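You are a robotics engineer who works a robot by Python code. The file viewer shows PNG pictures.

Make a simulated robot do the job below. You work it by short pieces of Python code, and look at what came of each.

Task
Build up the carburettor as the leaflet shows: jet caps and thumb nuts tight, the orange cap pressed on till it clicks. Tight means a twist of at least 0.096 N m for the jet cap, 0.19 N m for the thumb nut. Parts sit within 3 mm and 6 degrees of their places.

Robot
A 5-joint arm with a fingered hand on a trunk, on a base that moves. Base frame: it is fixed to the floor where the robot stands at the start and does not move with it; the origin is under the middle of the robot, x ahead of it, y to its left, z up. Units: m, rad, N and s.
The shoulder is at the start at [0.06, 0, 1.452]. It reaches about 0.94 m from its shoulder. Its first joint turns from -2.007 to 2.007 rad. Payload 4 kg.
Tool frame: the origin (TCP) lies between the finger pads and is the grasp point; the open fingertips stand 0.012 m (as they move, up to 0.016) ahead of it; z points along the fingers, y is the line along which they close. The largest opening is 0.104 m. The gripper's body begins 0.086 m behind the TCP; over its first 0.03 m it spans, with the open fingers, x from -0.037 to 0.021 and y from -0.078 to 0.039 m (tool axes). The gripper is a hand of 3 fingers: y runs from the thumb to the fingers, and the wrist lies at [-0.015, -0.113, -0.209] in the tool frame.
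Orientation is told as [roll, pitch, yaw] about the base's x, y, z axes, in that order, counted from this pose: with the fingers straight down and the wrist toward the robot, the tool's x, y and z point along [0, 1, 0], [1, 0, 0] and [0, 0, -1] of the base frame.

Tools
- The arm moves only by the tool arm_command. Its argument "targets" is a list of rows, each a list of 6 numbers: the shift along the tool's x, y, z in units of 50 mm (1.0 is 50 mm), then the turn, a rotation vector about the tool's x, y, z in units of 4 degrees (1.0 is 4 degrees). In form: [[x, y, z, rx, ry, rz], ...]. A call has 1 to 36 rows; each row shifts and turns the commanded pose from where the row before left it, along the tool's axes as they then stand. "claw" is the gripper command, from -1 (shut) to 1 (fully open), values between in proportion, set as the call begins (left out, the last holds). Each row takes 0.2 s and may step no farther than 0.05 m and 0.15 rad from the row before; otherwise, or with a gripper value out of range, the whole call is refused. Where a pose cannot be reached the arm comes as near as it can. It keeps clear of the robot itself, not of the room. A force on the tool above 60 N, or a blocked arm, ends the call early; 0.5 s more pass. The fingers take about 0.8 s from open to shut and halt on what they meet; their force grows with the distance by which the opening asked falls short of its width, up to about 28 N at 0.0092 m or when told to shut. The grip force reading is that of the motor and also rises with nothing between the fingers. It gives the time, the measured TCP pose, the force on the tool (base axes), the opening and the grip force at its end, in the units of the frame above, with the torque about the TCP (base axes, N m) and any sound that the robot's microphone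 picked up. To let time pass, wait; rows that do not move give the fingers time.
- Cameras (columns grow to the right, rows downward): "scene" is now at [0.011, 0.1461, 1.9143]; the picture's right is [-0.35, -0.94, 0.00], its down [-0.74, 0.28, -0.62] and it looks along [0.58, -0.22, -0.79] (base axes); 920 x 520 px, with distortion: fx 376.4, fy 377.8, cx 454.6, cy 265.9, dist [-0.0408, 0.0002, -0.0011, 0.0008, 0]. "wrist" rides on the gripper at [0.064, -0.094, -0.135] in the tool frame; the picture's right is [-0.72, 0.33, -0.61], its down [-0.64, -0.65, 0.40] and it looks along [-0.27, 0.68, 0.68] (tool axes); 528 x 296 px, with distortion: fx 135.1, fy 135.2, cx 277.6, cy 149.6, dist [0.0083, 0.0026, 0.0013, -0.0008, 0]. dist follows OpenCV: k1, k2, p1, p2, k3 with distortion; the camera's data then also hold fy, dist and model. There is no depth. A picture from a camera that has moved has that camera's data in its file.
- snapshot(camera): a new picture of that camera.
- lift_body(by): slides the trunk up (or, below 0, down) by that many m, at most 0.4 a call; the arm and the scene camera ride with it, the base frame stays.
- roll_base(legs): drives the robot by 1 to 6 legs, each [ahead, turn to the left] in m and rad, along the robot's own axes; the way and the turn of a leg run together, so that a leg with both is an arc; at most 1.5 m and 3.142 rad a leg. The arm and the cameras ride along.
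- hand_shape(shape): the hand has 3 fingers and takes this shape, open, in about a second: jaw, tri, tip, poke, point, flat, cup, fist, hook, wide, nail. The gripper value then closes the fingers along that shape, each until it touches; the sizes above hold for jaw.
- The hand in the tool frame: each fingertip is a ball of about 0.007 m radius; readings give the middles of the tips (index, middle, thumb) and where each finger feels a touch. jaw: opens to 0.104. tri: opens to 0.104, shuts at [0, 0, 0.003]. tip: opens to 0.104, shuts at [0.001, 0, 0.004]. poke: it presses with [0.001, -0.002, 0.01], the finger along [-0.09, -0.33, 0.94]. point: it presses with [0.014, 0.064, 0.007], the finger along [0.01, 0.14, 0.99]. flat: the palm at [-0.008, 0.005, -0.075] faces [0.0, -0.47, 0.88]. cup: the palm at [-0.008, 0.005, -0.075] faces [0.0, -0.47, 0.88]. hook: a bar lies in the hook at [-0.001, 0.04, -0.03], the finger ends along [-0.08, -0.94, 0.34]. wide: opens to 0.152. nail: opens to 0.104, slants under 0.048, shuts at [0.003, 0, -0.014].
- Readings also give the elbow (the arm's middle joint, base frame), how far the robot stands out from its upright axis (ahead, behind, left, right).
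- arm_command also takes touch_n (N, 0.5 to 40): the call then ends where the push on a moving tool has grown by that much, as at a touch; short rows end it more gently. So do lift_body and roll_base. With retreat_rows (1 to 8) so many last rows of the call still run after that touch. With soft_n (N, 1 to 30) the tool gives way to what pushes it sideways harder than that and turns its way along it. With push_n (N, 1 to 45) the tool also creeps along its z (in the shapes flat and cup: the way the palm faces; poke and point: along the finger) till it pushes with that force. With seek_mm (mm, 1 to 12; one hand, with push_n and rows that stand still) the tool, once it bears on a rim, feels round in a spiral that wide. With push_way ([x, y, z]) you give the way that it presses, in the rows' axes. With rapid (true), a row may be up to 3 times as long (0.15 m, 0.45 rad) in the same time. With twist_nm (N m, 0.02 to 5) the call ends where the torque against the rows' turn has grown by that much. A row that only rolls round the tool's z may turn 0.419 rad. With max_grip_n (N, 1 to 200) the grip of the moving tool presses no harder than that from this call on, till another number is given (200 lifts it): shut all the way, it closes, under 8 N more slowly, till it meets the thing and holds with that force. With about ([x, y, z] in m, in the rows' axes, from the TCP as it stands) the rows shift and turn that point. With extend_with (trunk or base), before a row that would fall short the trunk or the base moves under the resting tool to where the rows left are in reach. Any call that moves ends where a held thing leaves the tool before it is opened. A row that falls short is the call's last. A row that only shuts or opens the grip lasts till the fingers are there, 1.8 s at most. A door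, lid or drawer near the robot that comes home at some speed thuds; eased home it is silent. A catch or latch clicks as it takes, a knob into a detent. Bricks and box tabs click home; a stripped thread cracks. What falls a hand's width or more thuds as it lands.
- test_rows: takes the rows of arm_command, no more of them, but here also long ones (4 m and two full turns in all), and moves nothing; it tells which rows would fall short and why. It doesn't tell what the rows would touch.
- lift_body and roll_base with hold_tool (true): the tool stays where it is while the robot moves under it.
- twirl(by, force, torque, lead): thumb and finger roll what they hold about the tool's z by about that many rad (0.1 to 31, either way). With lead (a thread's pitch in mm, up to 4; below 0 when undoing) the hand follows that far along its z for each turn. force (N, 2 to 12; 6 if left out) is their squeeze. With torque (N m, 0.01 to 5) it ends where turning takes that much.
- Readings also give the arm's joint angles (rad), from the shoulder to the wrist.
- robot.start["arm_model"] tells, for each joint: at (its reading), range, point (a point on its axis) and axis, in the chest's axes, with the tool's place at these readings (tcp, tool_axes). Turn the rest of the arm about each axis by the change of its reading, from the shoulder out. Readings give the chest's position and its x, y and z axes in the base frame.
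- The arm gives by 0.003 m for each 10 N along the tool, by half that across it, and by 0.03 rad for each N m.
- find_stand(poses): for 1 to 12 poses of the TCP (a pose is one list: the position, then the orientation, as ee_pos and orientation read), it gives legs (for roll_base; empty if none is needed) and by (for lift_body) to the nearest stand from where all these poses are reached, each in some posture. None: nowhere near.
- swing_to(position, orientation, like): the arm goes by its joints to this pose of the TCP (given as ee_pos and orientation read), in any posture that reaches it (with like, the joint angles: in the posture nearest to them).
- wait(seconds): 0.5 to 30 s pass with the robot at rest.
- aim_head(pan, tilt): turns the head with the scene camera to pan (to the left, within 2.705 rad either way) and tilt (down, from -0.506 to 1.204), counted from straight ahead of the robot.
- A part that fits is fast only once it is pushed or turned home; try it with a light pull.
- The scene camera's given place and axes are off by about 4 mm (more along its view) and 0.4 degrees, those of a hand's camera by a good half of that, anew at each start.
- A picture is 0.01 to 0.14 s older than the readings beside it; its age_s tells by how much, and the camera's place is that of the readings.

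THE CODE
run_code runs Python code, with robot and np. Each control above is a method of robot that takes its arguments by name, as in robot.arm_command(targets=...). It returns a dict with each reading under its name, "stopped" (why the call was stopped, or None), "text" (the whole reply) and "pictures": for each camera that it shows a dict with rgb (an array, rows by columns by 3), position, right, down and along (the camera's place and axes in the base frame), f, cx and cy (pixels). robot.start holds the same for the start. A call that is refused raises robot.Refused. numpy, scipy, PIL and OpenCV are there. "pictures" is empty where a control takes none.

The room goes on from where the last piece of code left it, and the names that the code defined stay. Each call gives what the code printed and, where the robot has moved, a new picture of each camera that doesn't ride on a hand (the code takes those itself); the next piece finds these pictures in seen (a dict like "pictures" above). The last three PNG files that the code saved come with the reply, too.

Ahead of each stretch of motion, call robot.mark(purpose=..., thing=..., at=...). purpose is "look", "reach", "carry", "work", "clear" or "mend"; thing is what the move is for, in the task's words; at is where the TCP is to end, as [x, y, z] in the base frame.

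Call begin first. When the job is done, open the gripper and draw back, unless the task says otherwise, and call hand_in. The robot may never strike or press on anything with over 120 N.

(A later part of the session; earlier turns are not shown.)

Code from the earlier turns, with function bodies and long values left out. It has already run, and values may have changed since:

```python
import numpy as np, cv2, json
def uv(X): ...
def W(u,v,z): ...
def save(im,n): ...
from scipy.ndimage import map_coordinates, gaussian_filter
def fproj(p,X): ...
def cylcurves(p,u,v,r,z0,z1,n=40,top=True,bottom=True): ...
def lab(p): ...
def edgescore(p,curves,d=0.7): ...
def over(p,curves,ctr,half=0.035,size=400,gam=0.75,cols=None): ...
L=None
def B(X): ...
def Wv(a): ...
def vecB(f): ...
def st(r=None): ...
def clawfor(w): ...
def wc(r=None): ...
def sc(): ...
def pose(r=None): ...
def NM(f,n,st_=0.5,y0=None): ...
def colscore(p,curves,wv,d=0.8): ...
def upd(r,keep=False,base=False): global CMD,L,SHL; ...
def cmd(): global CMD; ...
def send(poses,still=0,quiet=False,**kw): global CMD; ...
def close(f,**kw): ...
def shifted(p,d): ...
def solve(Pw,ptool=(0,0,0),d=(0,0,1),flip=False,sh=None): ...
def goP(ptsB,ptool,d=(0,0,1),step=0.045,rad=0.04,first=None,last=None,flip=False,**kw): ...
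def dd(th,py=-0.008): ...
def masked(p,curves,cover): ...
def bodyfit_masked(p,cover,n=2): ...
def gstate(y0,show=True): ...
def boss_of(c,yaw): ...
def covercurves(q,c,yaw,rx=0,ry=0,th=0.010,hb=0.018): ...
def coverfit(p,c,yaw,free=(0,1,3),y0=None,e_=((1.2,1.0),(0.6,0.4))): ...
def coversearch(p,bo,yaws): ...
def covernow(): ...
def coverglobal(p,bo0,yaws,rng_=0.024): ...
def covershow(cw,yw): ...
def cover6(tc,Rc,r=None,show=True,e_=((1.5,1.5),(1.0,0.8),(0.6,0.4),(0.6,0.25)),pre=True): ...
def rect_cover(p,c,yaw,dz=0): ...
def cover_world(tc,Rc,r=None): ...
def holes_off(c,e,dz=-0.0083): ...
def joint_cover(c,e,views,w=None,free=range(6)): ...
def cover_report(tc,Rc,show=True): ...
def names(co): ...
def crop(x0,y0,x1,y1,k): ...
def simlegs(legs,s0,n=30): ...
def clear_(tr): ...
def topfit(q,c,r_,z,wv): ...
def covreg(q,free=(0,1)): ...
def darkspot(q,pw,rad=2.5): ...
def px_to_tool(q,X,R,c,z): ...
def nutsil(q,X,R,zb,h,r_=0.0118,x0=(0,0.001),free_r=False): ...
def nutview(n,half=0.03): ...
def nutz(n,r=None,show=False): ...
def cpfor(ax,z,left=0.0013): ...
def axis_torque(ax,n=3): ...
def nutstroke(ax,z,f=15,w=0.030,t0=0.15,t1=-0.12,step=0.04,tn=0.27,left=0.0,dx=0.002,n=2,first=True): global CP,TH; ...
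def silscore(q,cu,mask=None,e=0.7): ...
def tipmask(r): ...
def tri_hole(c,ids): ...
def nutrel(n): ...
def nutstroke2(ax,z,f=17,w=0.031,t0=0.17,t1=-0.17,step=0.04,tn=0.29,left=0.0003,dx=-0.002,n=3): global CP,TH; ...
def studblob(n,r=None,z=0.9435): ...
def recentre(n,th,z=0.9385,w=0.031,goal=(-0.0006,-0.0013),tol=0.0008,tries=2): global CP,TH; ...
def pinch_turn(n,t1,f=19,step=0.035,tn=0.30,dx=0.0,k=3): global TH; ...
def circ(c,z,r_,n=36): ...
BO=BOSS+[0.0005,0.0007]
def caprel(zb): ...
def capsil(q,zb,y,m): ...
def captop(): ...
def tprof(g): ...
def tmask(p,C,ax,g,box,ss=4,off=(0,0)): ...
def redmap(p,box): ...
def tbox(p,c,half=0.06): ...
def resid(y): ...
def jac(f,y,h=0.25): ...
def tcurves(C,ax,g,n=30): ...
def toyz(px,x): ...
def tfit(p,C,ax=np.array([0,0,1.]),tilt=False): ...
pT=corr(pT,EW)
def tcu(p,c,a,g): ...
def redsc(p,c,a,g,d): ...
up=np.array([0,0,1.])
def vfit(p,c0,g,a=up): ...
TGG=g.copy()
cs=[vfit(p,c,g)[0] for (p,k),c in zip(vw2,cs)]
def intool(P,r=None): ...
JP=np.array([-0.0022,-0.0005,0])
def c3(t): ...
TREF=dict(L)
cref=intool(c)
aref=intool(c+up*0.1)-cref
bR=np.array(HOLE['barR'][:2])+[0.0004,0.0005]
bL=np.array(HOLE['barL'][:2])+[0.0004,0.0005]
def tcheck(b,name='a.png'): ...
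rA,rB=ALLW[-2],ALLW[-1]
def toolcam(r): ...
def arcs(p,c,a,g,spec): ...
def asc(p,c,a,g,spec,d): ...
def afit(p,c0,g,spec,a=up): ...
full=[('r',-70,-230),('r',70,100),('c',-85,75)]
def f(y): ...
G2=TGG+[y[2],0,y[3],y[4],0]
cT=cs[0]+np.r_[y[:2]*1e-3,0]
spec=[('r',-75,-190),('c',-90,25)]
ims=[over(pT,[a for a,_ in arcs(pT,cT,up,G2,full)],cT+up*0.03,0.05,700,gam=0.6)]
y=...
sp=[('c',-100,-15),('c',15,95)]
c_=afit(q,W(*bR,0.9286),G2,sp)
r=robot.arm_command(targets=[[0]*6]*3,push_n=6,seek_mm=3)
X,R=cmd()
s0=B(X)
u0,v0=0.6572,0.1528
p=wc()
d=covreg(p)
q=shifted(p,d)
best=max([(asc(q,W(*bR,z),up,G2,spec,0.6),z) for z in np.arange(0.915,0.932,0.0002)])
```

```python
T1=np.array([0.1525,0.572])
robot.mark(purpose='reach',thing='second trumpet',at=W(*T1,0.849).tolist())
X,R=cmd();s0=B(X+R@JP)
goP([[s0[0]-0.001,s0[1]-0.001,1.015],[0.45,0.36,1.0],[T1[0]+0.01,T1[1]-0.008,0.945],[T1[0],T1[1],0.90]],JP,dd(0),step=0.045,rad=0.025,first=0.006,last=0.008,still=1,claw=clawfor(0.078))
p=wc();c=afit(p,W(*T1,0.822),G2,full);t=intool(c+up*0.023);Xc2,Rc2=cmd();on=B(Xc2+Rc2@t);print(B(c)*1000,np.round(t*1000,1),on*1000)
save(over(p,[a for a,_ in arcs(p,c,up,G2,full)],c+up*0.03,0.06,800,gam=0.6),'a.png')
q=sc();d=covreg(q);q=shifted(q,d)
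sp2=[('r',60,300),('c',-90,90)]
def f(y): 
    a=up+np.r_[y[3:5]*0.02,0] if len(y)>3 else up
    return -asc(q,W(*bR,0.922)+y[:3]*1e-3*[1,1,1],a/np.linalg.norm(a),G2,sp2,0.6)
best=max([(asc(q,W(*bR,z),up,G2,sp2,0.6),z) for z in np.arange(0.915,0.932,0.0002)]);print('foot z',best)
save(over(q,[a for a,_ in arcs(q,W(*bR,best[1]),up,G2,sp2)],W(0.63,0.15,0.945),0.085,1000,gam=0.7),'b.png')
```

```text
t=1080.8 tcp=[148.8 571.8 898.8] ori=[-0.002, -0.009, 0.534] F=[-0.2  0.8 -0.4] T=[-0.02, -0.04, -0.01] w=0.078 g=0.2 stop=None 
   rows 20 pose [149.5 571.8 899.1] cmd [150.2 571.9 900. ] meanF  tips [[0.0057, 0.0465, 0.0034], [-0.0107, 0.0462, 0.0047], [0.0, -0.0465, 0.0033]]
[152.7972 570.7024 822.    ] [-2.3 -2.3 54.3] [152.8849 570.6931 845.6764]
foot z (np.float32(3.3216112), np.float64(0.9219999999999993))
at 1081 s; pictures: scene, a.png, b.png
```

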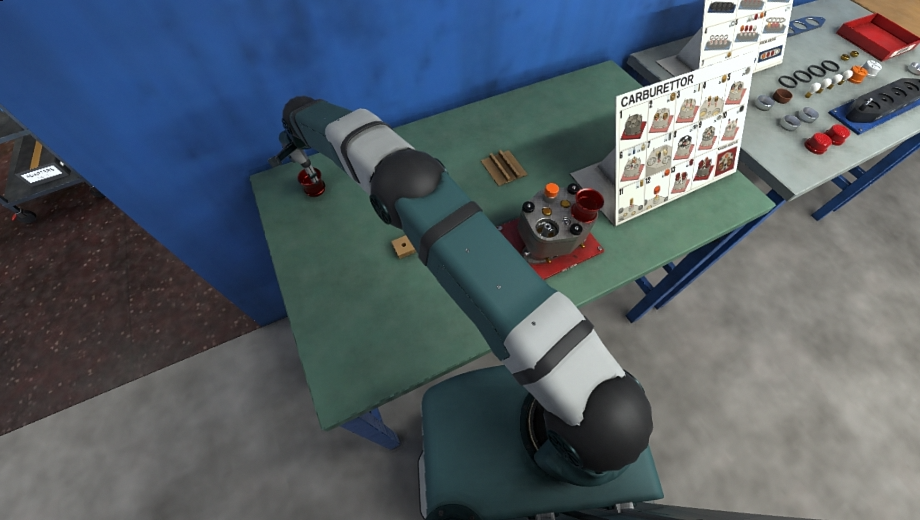

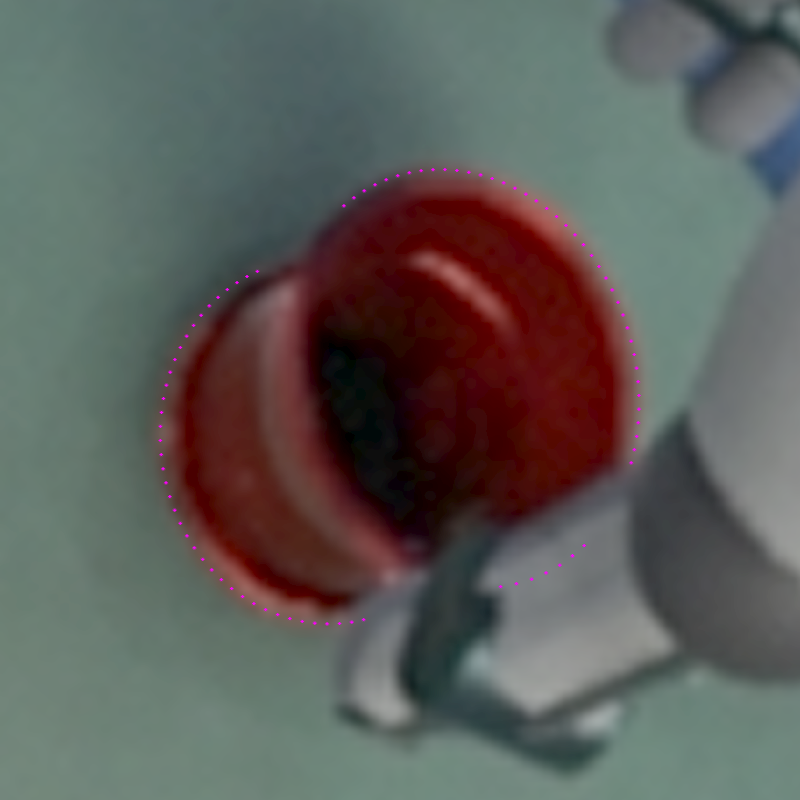

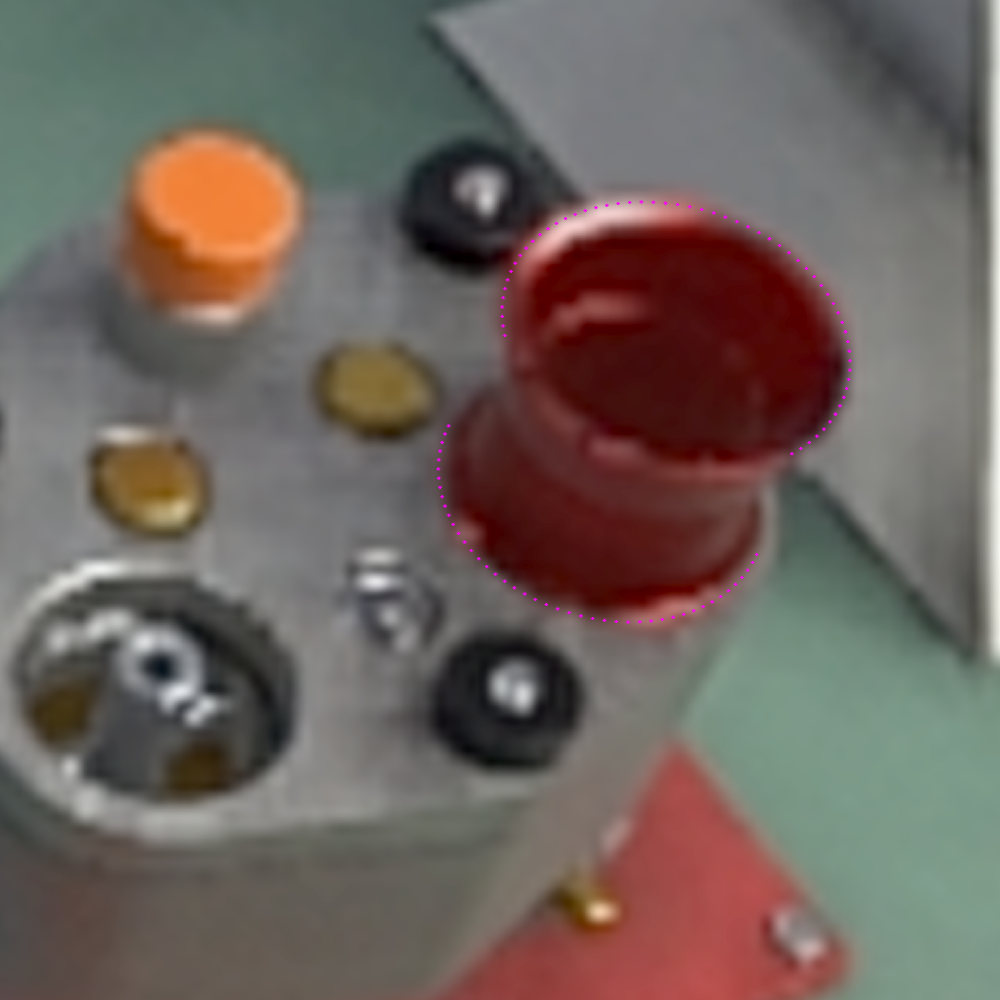

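```python
cT1=c.copy()
goP([[on[0],on[1],0.89],[on[0],on[1],0.849]],JP+[0,0.0005,0],dd(0),step=0.015,first=0.006,last=0.005,rad=0.005,max_grip_n=18)
close(18)
TREF2=dict(L);p=wc();c=afit(p,cT1,G2,spec);cref=intool(c);aref=intool(c+up*0.1)-cref;print(B(c)*1000,cref*1000,aref,L.get('touch'))
tt=L.get('touch')
if tt and all(x is not None for x in tt): print(c3(tt))
save(over(p,[a for a,_ in arcs(p,c,up,G2,spec)],c+up*0.03,0.06,800,gam=0.6),'a.png')
```

```text
t=1082.1 tcp=[151.2 570.4 849.6] ori=[-0.002, -0.009, 0.534] F=[-0.9 -0.7  0.5] T=[0.02, 0.01, 0.0] w=0.078 g=0.0 stop=None 
   rows 5 pose [150.8 570.3 849.7] cmd [150.8 570.2 849. ] meanF  tips [[0.0057, 0.0465, 0.0034], [-0.0107, 0.0462, 0.0047], [0.0, -0.0465, 0.0033]]
t=1084.0 tcp=[151.3 570.1 849.9] ori=[-0.002, -0.009, 0.534] F=[0.1 0.4 0.5] T=[0.03, -0.01, 0.0] w=0.0399 g=18.1 stop=None {'touch': [[0.0057, 0.021, 0.004], [-0.0088, 0.0208, 0.0038], [0.0001, -0.0252, 0.0032]]}
   rows 1 pose [151.  570.  849.9] cmd [150.8 570.2 849. ] meanF [-0.1  0.   0.1] tips [[0.0059, 0.0255, 0.0041], [-0.0111, 0.026, 0.0035], [-0.0001, -0.0304, 0.0027]]
[153.1224 569.3963 822.    ] [-2.148  -1.4332 27.8624] [-0.0001  0.001  -0.1   ] [[0.0057, 0.021, 0.004], [-0.0088, 0.0208, 0.0038], [0.0001, -0.0252, 0.0032]]
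(array([-0.0012, -0.0016]), np.float64(0.023639770106133384))
at 1084 s; pictures: scene, a.png
```

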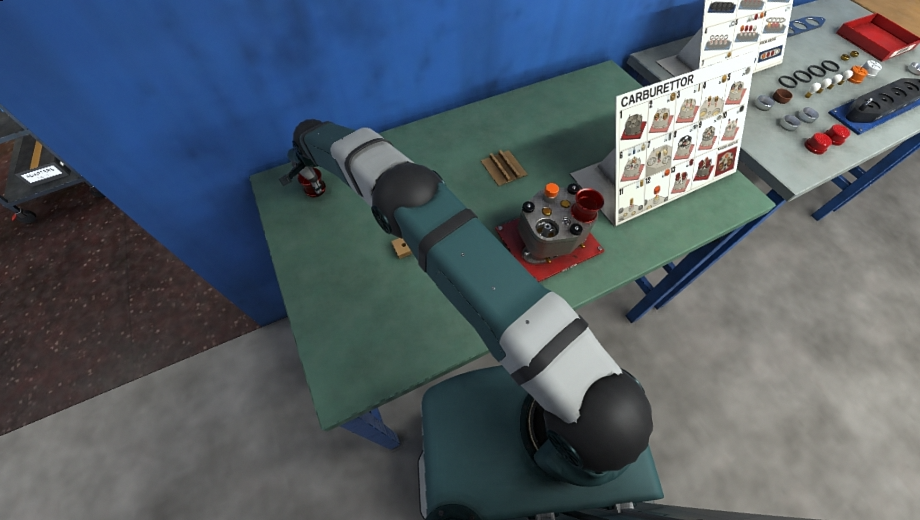

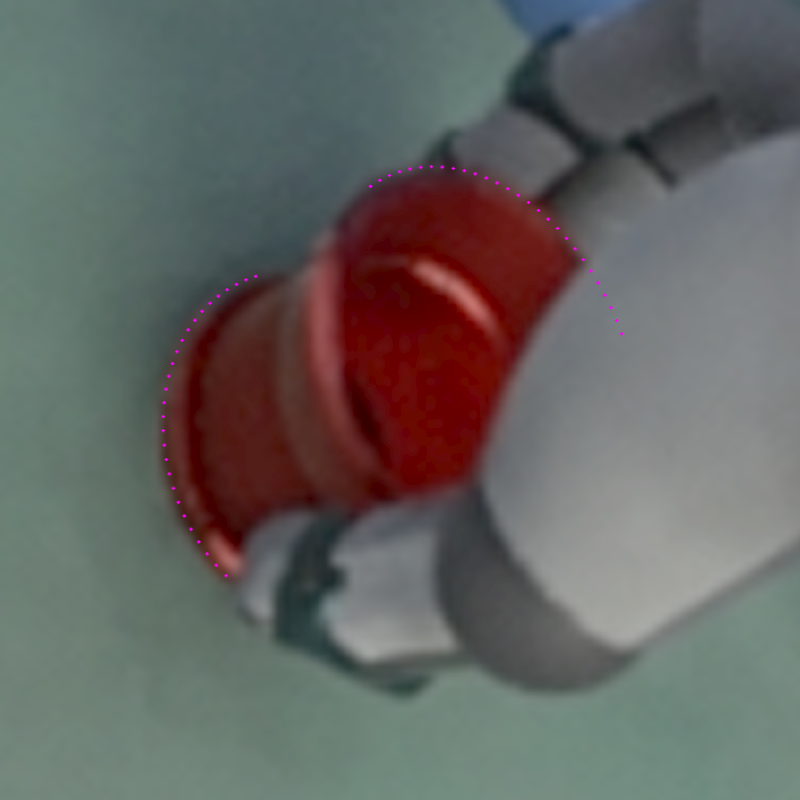

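```python
FP=np.array([-0.0011,-0.0014,0.0277])
robot.mark(purpose='carry',thing='second trumpet',at=W(*bL,0.949).tolist())
X,R=cmd();s0=B(X+R@FP)
goP([[s0[0],s0[1],0.885],[0.42,0.34,0.965],[bL[0],bL[1],0.972],[bL[0],bL[1],0.9365]],FP,dd(0),step=0.04,rad=0.022,first=0.006,last=0.005,still=2)
def tchk2(b,name='a.png'):
    p,Xw,Rw=toolcam(L);d=covreg(p);a=Rw@aref/0.1
    c_=afit(p,Xw+Rw@cref,G2,spec,a=a);print('reg',np.round(d,1),'in tool',np.round(intool(c_)*1000,1),'ref',np.round(cref*1000,1),'foot',np.round(B(c_)*1000-d,1),'target',b*1000)
    c2,s=vfit(p,Xw+Rw@cref,TGG,a=a);print('other fit',np.round(B(c2)*1000-d,1))
    tt=L.get('touch')
    if tt and all(x is not None for x in tt): print('touch centre',c3(tt))
    save(over(p,[x for x,_ in arcs(p,c_,a,G2,spec)]+[circ(b+d[:2]*1e-3,0.9286,0.0246,60)],c_+up*0.02,0.075,1100,gam=0.7),name)
tchk2(bL)
q=sc();d=covreg(q);zf=B(pose()[0])[2]-0.0277
c_=afit(q,W(*bL,zf),G2,sp);print('scene',np.round(B(c_)*1000-d,1),d)
save(over(q,[a for a,_ in arcs(q,c_,up,G2,sp)]+[circ(bL+d[:2]*1e-3,0.9286,0.0246)],W(0.6,0.15,0.945),0.085,900,gam=0.7),'b.png')
```

```text
t=1088.6 tcp=[565.2 151.8 965.2] ori=[-0.001, -0.01, -0.295] F=[-0.3 -0.1  0.4] T=[-0.02, 0.01, 0.0] w=0.0382 g=18.3 stop=None {'touch': [[0.0048, 0.0225, 0.0041], [-0.0091, 0.0221, 0.0047], [-0.0005, -0.0253, 0.003]]}
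   rows 22 pose [565.  151.5 965.2] cmd [564.8 152.8 964.2] meanF [ 0.   0.6 -0.8] tips [[0.0058, 0.0248, 0.0045], [-0.0111, 0.0245, 0.0037], [-0.0003, -0.0294, 0.003]]
reg [ 1.5 -2.2  0. ] in tool [-2.1  0.1 27.9] ref [-2.1 -1.4 27.9] foot [565.2 152.5 937.4] target [565.1 151.2]
other fit [566.8 154.4 937.4]
touch centre (array([-0.0015, -0.001 ]), np.float64(0.02432217534073673))
scene [563.7 148.9 937.5] [-0.632  -1.5124  0.    ]
at 1089 s; pictures: scene, a.png, b.png
```

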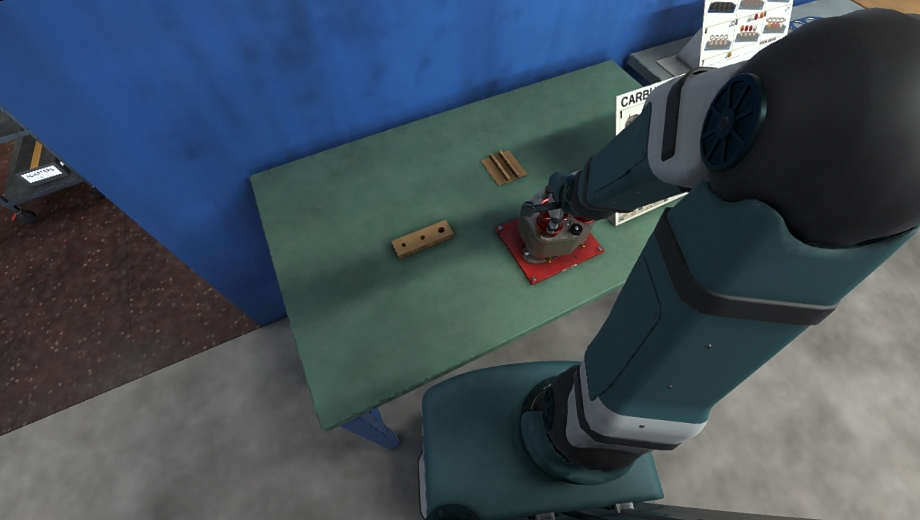

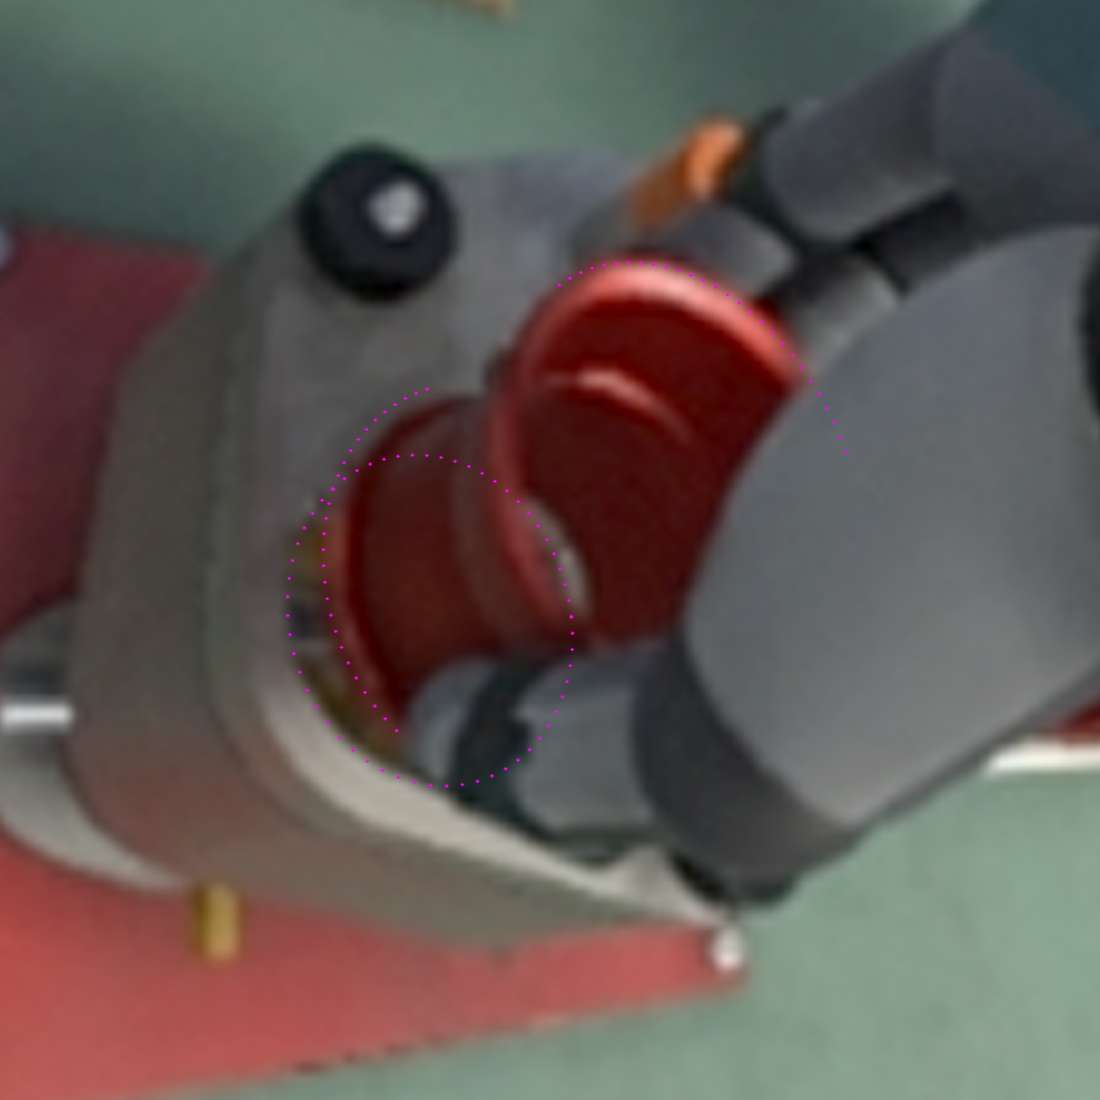

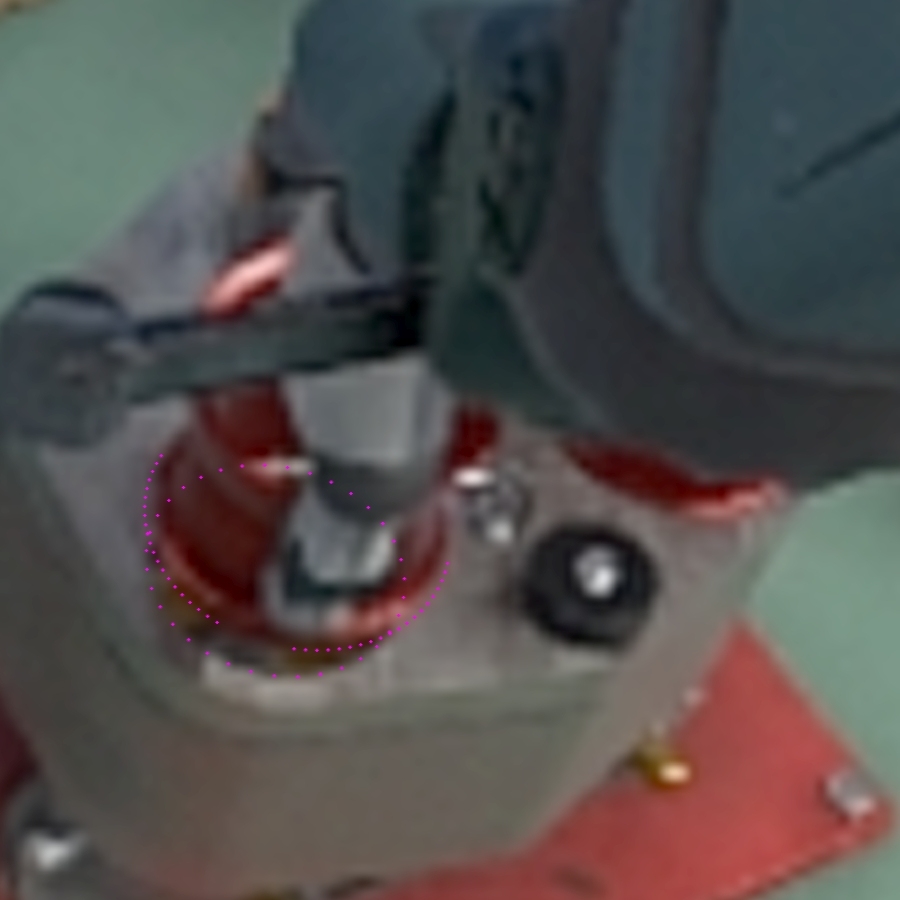

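```python
X,R=cmd();s0=B(X);u0,v0=s0[0]+0.0002,s0[1]-0.0002
zs=np.r_[0.9605,0.958,np.arange(0.9567,0.9445,-0.0013)]
send([solve(W(u0,v0,z),(0,0,0),dd(0)) for z in zs],touch_n=5)
print(L.get('heard'))
tchk2(bL)
```

```text
t=1090.3 tcp=[564.1 152.4 957.4] ori=[-0.003, -0.01, -0.295] F=[-0.8  0.1  1.2] T=[-0.01, -0.02, 0.0] w=0.0366 g=18.2 stop=stopped in row 6: the force on the tool changed by as much as was asked; the commanded pose now lies on the row's line, as far along as the tool got {'touch': [[0.0053, 0.0213, 0.0038], [-0.0092, 0.0209, 0.0041], [0.001, -0.0252, 0.0032]]}
   rows 12 pose [564.1 152.  957.2] cmd None meanF  tips [[0.0057, 0.0241, 0.0037], [-0.0111, 0.0242, 0.0031], [0.0009, -0.0281, 0.0029]]
None
reg [-0.2 -1.4  0. ] in tool [-1.7  0.5 27.9] ref [-2.1 -1.4 27.9] foot [566.1 152.7 929.2] target [565.1 151.2]
other fit [566.9 154.2 929.2]
touch centre (array([-0.0013, -0.0015]), np.float64(0.023777865330173377))
at 1090 s; pictures: scene, a.png
```

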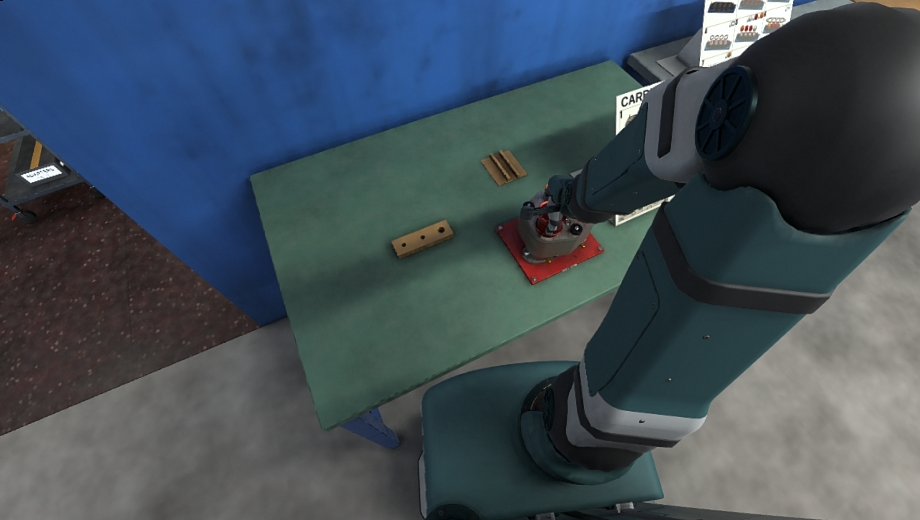

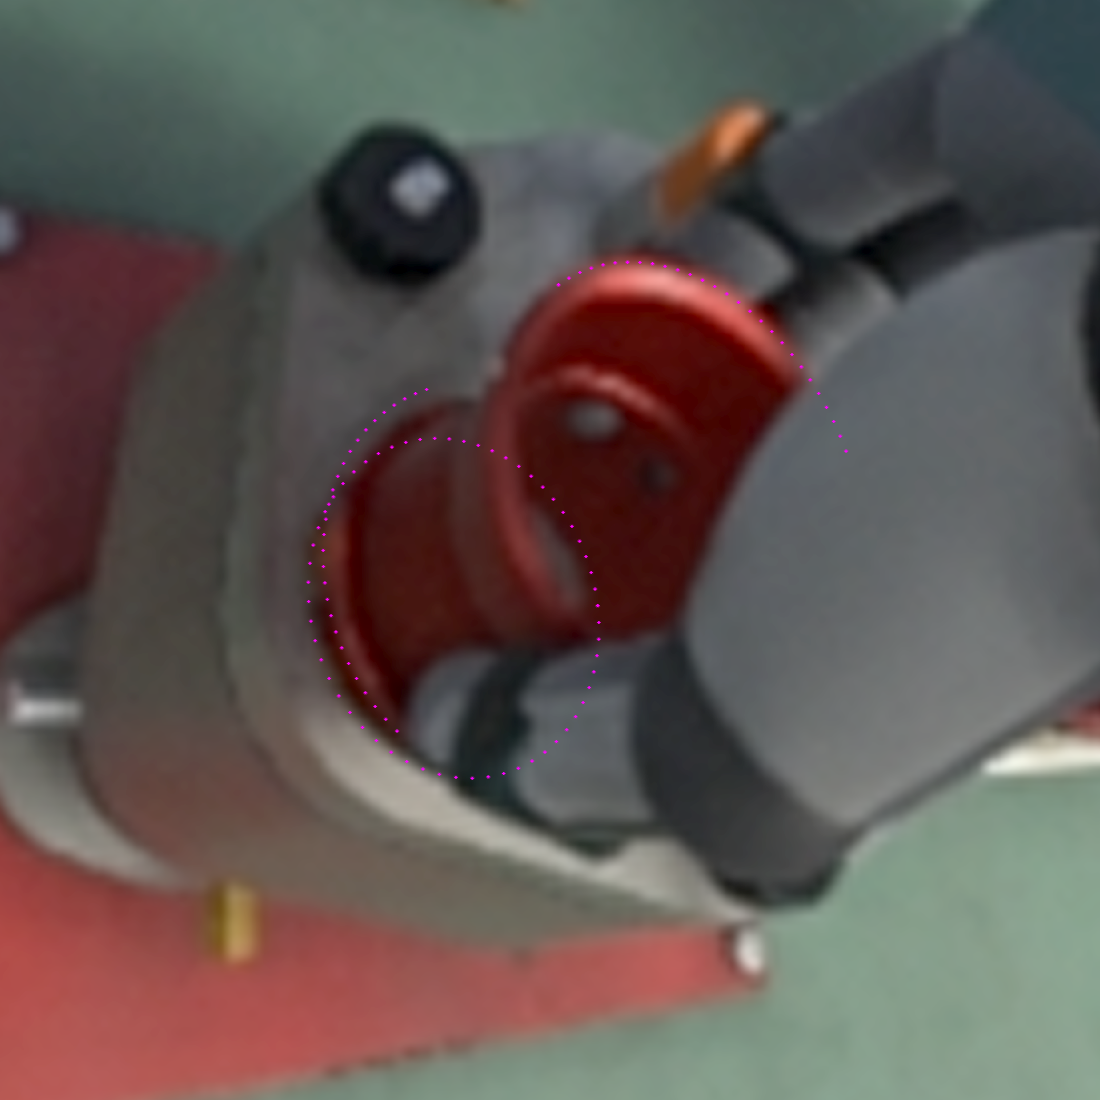

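```python
robot.mark(purpose='work',thing='second trumpet',at=W(*bL,0.9495).tolist())
X,R=cmd();dw=Wv([-0.0004,-0.0006,0])-Wv([0,0,0])
s0=B(X);print(s0*1000)
r=send([solve(X+dw,(0,0,0),dd(0))],still=8,push_n=6)
print(r['text'][:400])
tchk2(bL)
```

```text
[564.925  152.2871 956.6824]
t=1092.3 tcp=[564.1 152.2 957.2] ori=[-0.004, -0.015, -0.293] F=[-4.4  2.3  6. ] T=[0.02, -0.01, -0.02] w=0.0355 g=18.4 stop=None {'touch': [[0.0052, 0.0211, 0.0033], [-0.0085, 0.0211, 0.0046], [0.0013, -0.0249, 0.0031]]}
   rows 9 pose [564.6 152.1 956.7] cmd None meanF [-3.7  2.5  4.6] tips [[0.0057, 0.0241, 0.0037], [-0.0107, 0.0227, 0.0041], [-0.0004, -0.0274, 0.0028]]
time: 1092.3
ee_pos: [0.6761, -0.304, 0.9572]
orientation: [-0.004, -0.015, -0.293]
force: [1.0, 4.9, 6.0]
mean force: [1.34, 4.21, 4.59]
wrist_torque: [0.02, -0.01, -0.02]
gripper_width: 0.0355
grip_force: 18.4
shape: jaw
fingertips: [[0.0057, 0.0241, 0.0037], [-0.0107, 0.0227, 0.0041], [-0.0004, -0.0274, 0.0028]]
touch: [[0.0052, 0.0211, 0.0033], [-0.0085, 0.0211, 0.0046], [0.0013, -0.0249, 0.00
reg [ 0.5 -0.8  0. ] in tool [-1.8  0.4 27.9] ref [-2.1 -1.4 27.9] foot [566.7 152.4 928.4] target [565.1 151.2]
other fit [567.6 154.1 928.4]
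touch centre (array([-0.0017, -0.0015]), np.float64(0.02360053147830788))
at 1092 s; pictures: scene, a.png
```

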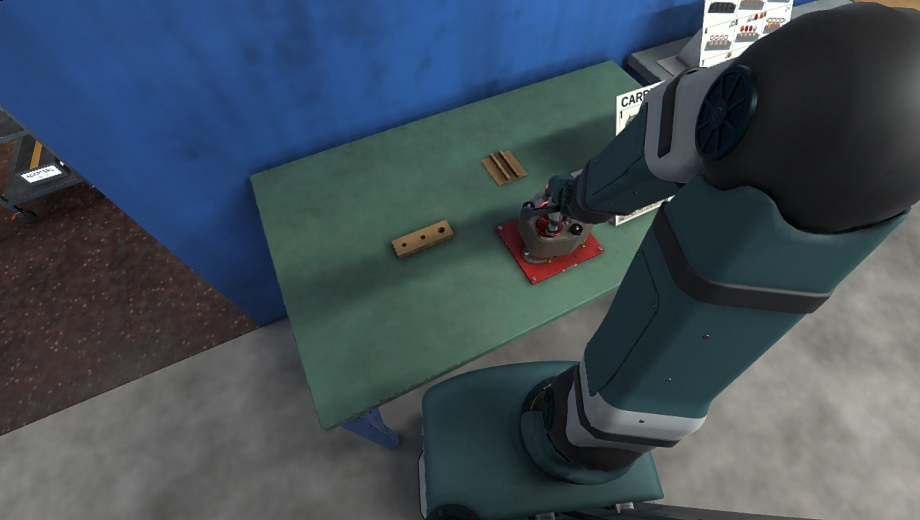

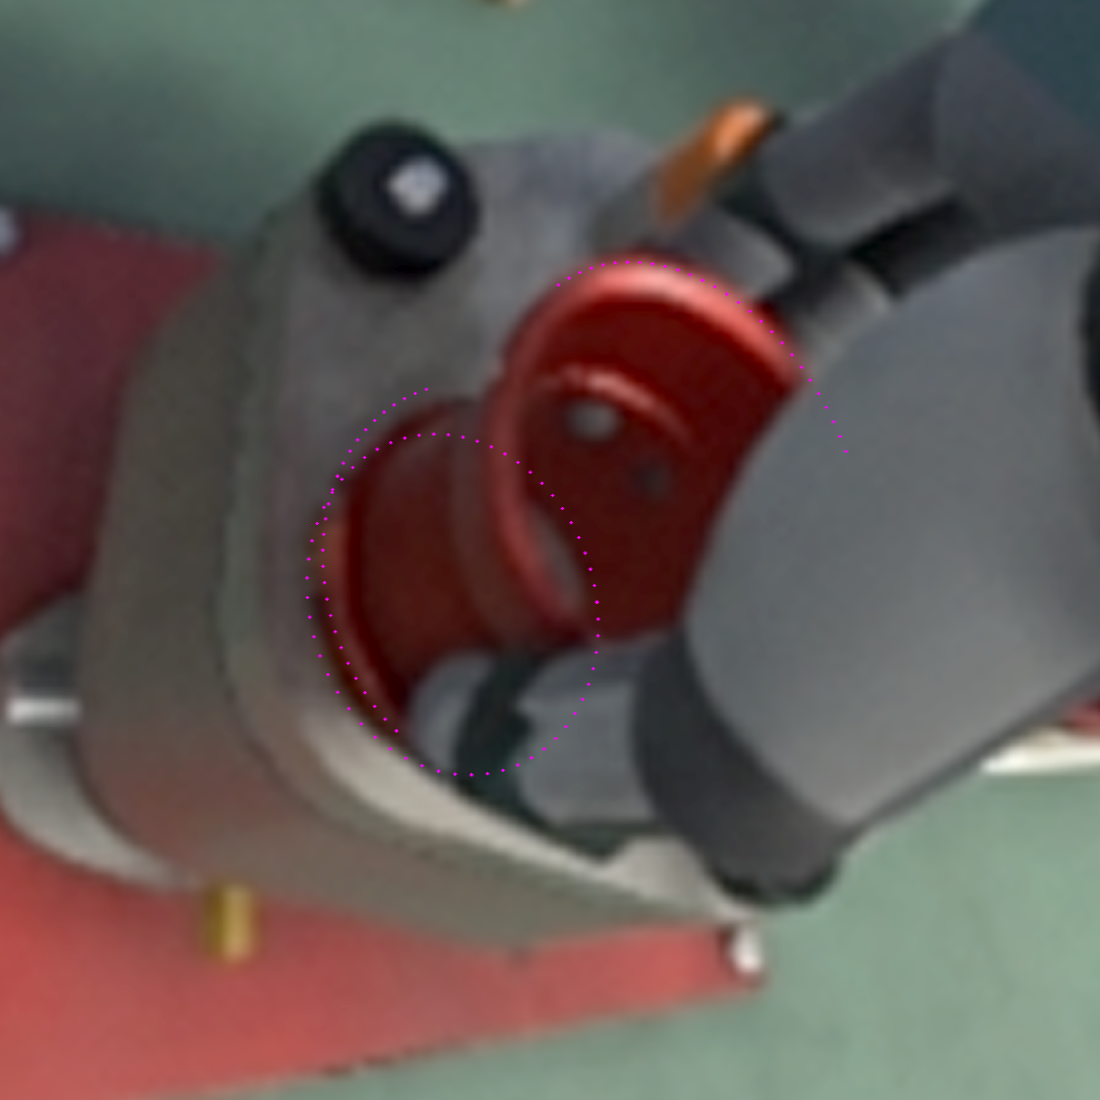

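```python
r=robot.arm_command(targets=[[0]*6]*3,push_n=6,seek_mm=3);upd(r);st();print(np.round(vecB(r['mean force']),1),r['text'][:200])
tchk2(bL)
```

```text
t=1097.7 tcp=[561.8 153.  947.7] ori=[0.001, -0.037, -0.295] F=[ 0.4 -0.7  1.2] T=[-0.03, -0.03, 0.01] w=0.0351 g=18.5 stop=stopped in row 3: it sank and bears again, or is held from two sides; the commanded pose is now the measured one {'touch': [[0.0054, 0.0212, 0.0042], [-0.0102, 0.0213, 0.0043], [-0.0008, -0.0252, 0.0034]], 'the tool went since the first touch': [0.0005, 0.0026, -0.0083]}
[-1.6  1.3  3.7] time: 1097.7
ee_pos: [0.6762, -0.3016, 0.9477]
orientation: [0.001, -0.037, -0.295]
force: [-0.6, -0.6, 1.2]
mean force: [0.83, 1.87, 3.73]
wrist_torque: [-0.03, -0.03, 0.01]
gripper_width: 0.0351
gri
reg [ 0.2 -0.7  0. ] in tool [-3.5  0.5 27.9] ref [-2.1 -1.4 27.9] foot [566.  153.6 920. ] target [565.1 151.2]
other fit [567.1 155.4 920. ]
touch centre (array([-0.0025, -0.0014]), np.float64(0.023911128017169377))
at 1098 s; pictures: scene, a.png
```

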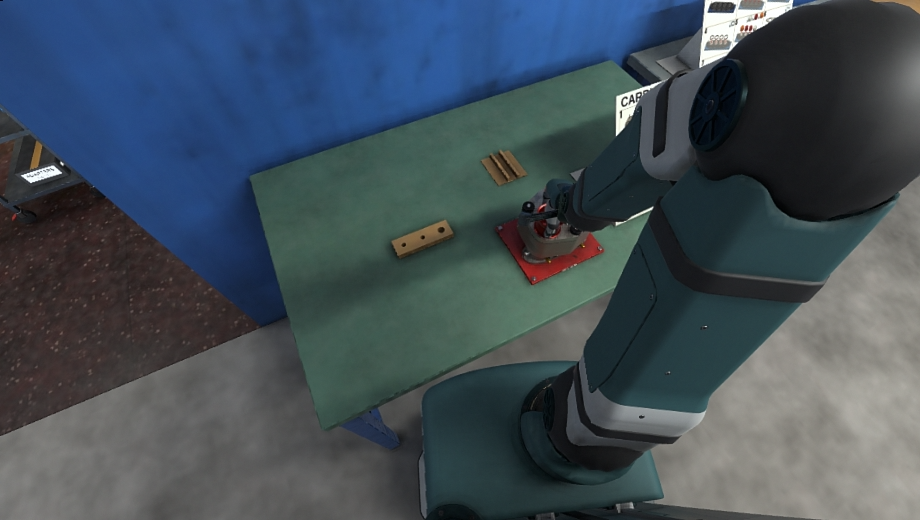

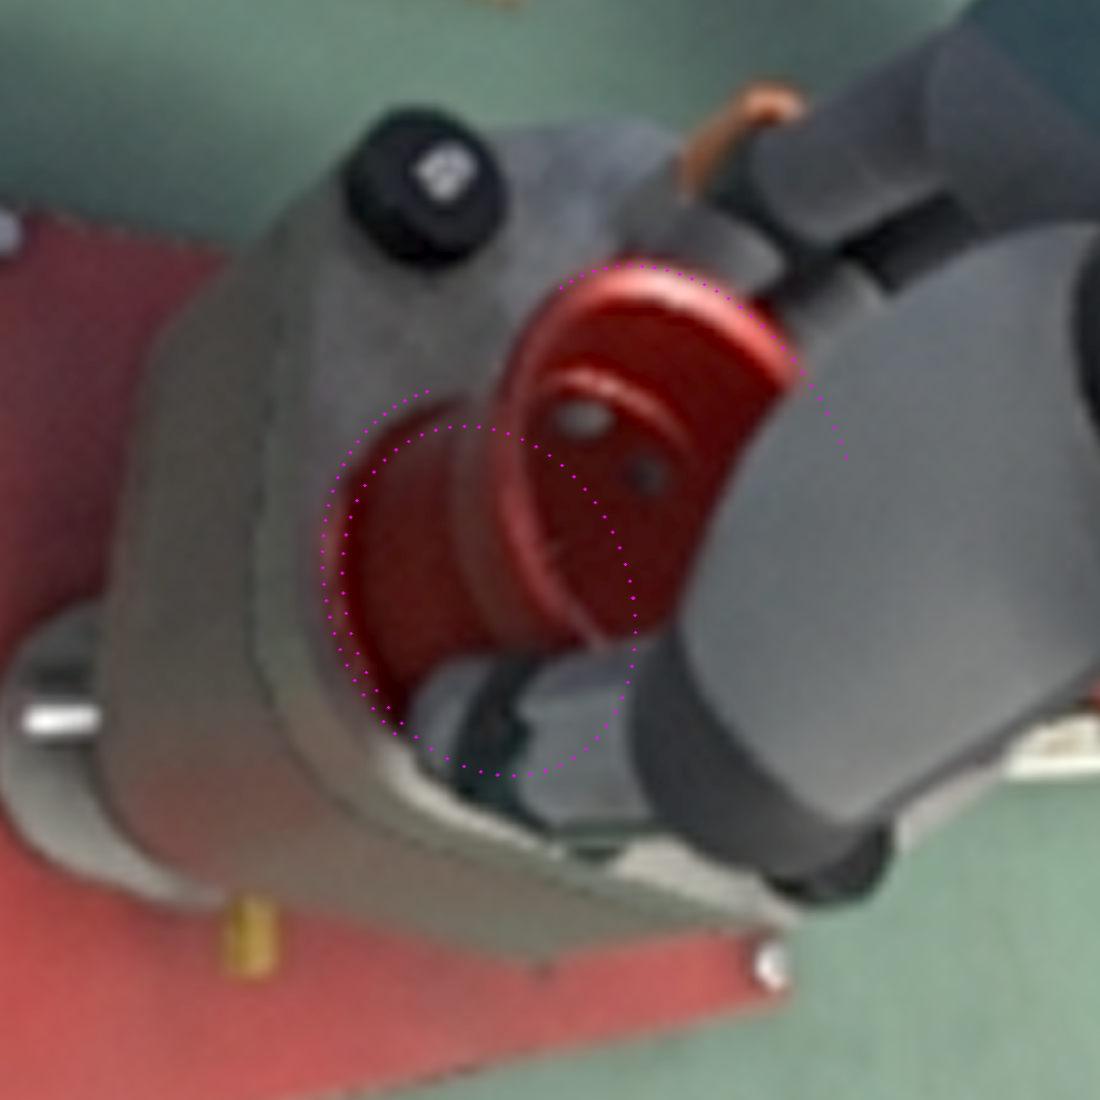

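```python
robot.mark(purpose='clear',thing='second trumpet',at=W(0.5635,0.1525,1.03).tolist())
X,R=cmd();s0=B(X);print(s0*1000)
ps_=[solve(W(s0[0],s0[1],s0[2]+0.0003),(0,0,0),dd(0))]*2+[solve(W(0.5628+0.0007*min(1,i/2),0.1525,z),(0,0,0),dd(0)) for i,z in enumerate((0.951,0.958,0.970,0.988,1.008,1.023,1.03))]
send(ps_,claw=clawfor(0.074))
p=wc();d=covreg(p);q=shifted(p,d);print(d)
cu=[]
for b in (bL,bR):
    sp3=[('r',-70,-230),('c',-85,60)]
    best=max([(asc(q,W(*b,z),up,G2,sp3,0.6),z) for z in np.arange(0.915,0.932,0.0002)]);print('foot z',best)
    cu+=[a for a,_ in arcs(q,W(*b,best[1]),up,G2,sp3)]
save(over(q,cu,W(0.59,0.15,0.95),0.1,1100,gam=0.7),'a.png')
```

```text
[562.1897 153.2165 947.6811]
t=1100.1 tcp=[ 562.9  152.  1030.7] ori=[-0.001, -0.008, -0.291] F=[ 0.7 -0.6  0.2] T=[0.01, -0.02, -0.04] w=0.0743 g=0.0 stop=None 
   rows 9 pose [ 563.3  151.9 1030.7] cmd [ 563.5  152.5 1030. ] meanF  tips [[0.0072, 0.0431, 0.0047], [-0.0111, 0.0439, 0.0039], [0.0002, -0.0442, 0.003]]
[ 0.1871 -2.3166  0.    ]
foot z (np.float32(3.1663113), np.float64(0.9233999999999991))
foot z (np.float32(1.5722069), np.float64(0.9219999999999993))
at 1100 s; pictures: scene, a.png
```

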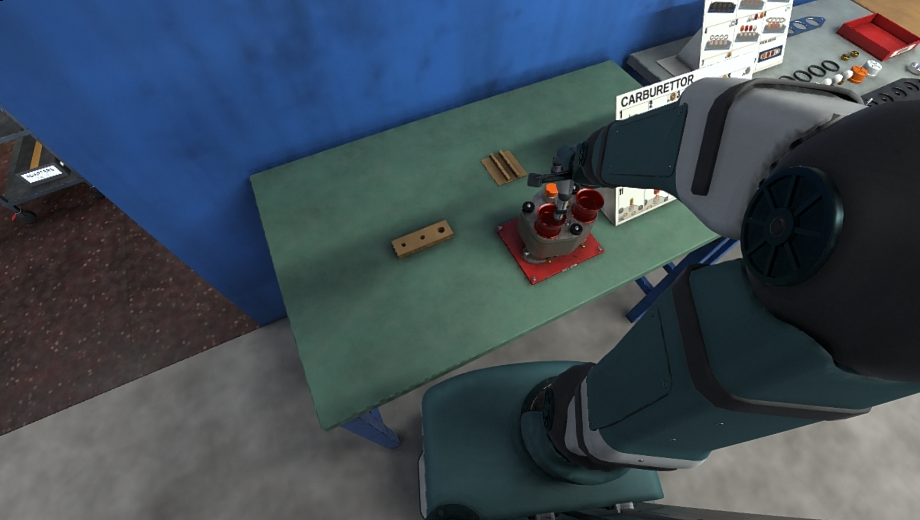

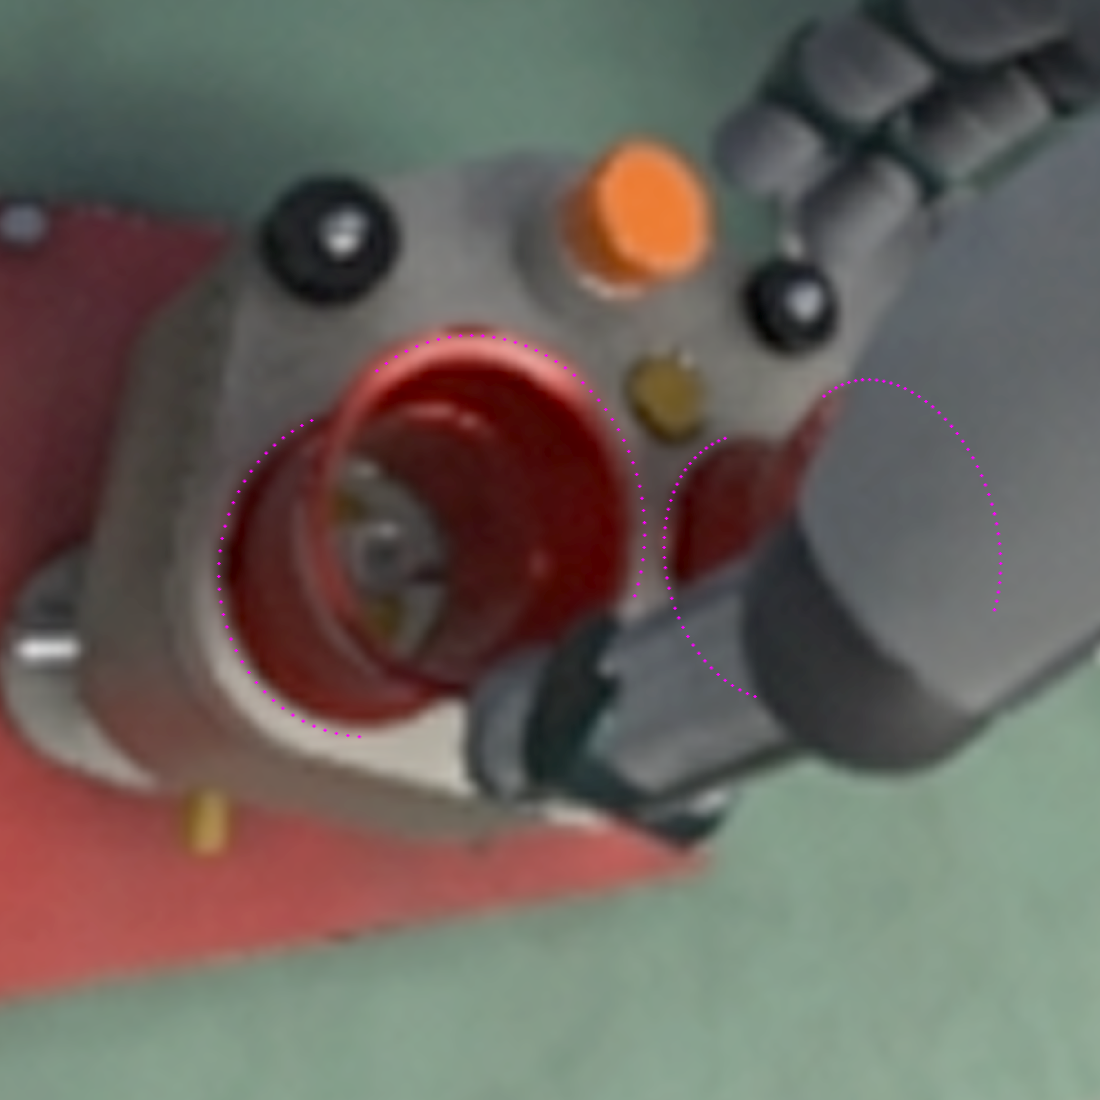

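```python
robot.mark(purpose='clear',thing='carburettor',at=W(0.33,0.27,1.05).tolist())
goP([[0.46,0.225,1.045],[0.33,0.27,1.05]],(0,0,0),dd(0),step=0.045,first=0.012,last=0.012,still=1,claw=1)
qs_=[sc() for _ in range(4)];q=dict(qs_[0]);q['rgb']=np.mean([x['rgb'] for x in qs_],0).astype(np.uint8)
for k in list(q):
    if k.startswith('_') or k=='lab': q.pop(k)
d=covreg(q);qq=shifted(q,d);print(d);cu=[]
for b in (bL,bR):
    best=max([(asc(qq,W(*b,z),up,G2,sp2,0.6),z) for z in np.arange(0.915,0.932,0.0002)]);
    c0=W(*b,best[1])
    def f(y):
        a=up+np.r_[y[:2]*0.02,0];return -asc(qq,c0+up*y[2]*1e-3,a/np.linalg.norm(a),G2,sp2,0.6)
    y=NM(f,3,0.5);print('foot z',round(best[1]*1000,1),'with lean',round(best[1]*1000+y[2],1),'lean deg',np.round(np.degrees(y[:2]*0.02),1))
    cu+=[a for a,_ in arcs(qq,c0,up,G2,sp2)]
save(over(qq,cu,W(0.611,0.16,0.92),0.13,1100,gam=0.75),'a.png')
save(cv2.resize(q['rgb'][55:235,605:765],None,fx=7,fy=7,interpolation=cv2.INTER_CUBIC),'b.png')
captop_z=max([(colscore(qq,cylcurves(qq,*BO,0.0136,z-0.015,z),[0,0.8,0.6]),z) for z in np.arange(0.953,0.968,0.0002)]);print(captop_z)
```

```text
t=1102.3 tcp=[ 329.1  269.7 1051.1] ori=[0.004, -0.01, 0.31] F=[ 0.2 -0.1  0.3] T=[-0.04, 0.03, 0.02] w=0.0994 g=0.0 stop=None 
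   rows 9 pose [ 328.6  269.7 1050.6] cmd [ 330.  270. 1050.] meanF  tips [[0.0053, 0.058, 0.0035], [-0.0104, 0.0588, 0.0038], [0.0004, -0.0598, 0.002]]
[0.9044 2.8029 0.    ]
foot z 916.8 with lean 917.9 lean deg [-2.5 -0.3]
foot z 917.8 with lean 918.4 lean deg [-3.8 -1.9]
(np.float32(24.673376), np.float64(0.9573999999999995))
at 1102 s; pictures: scene, a.png, b.png
```

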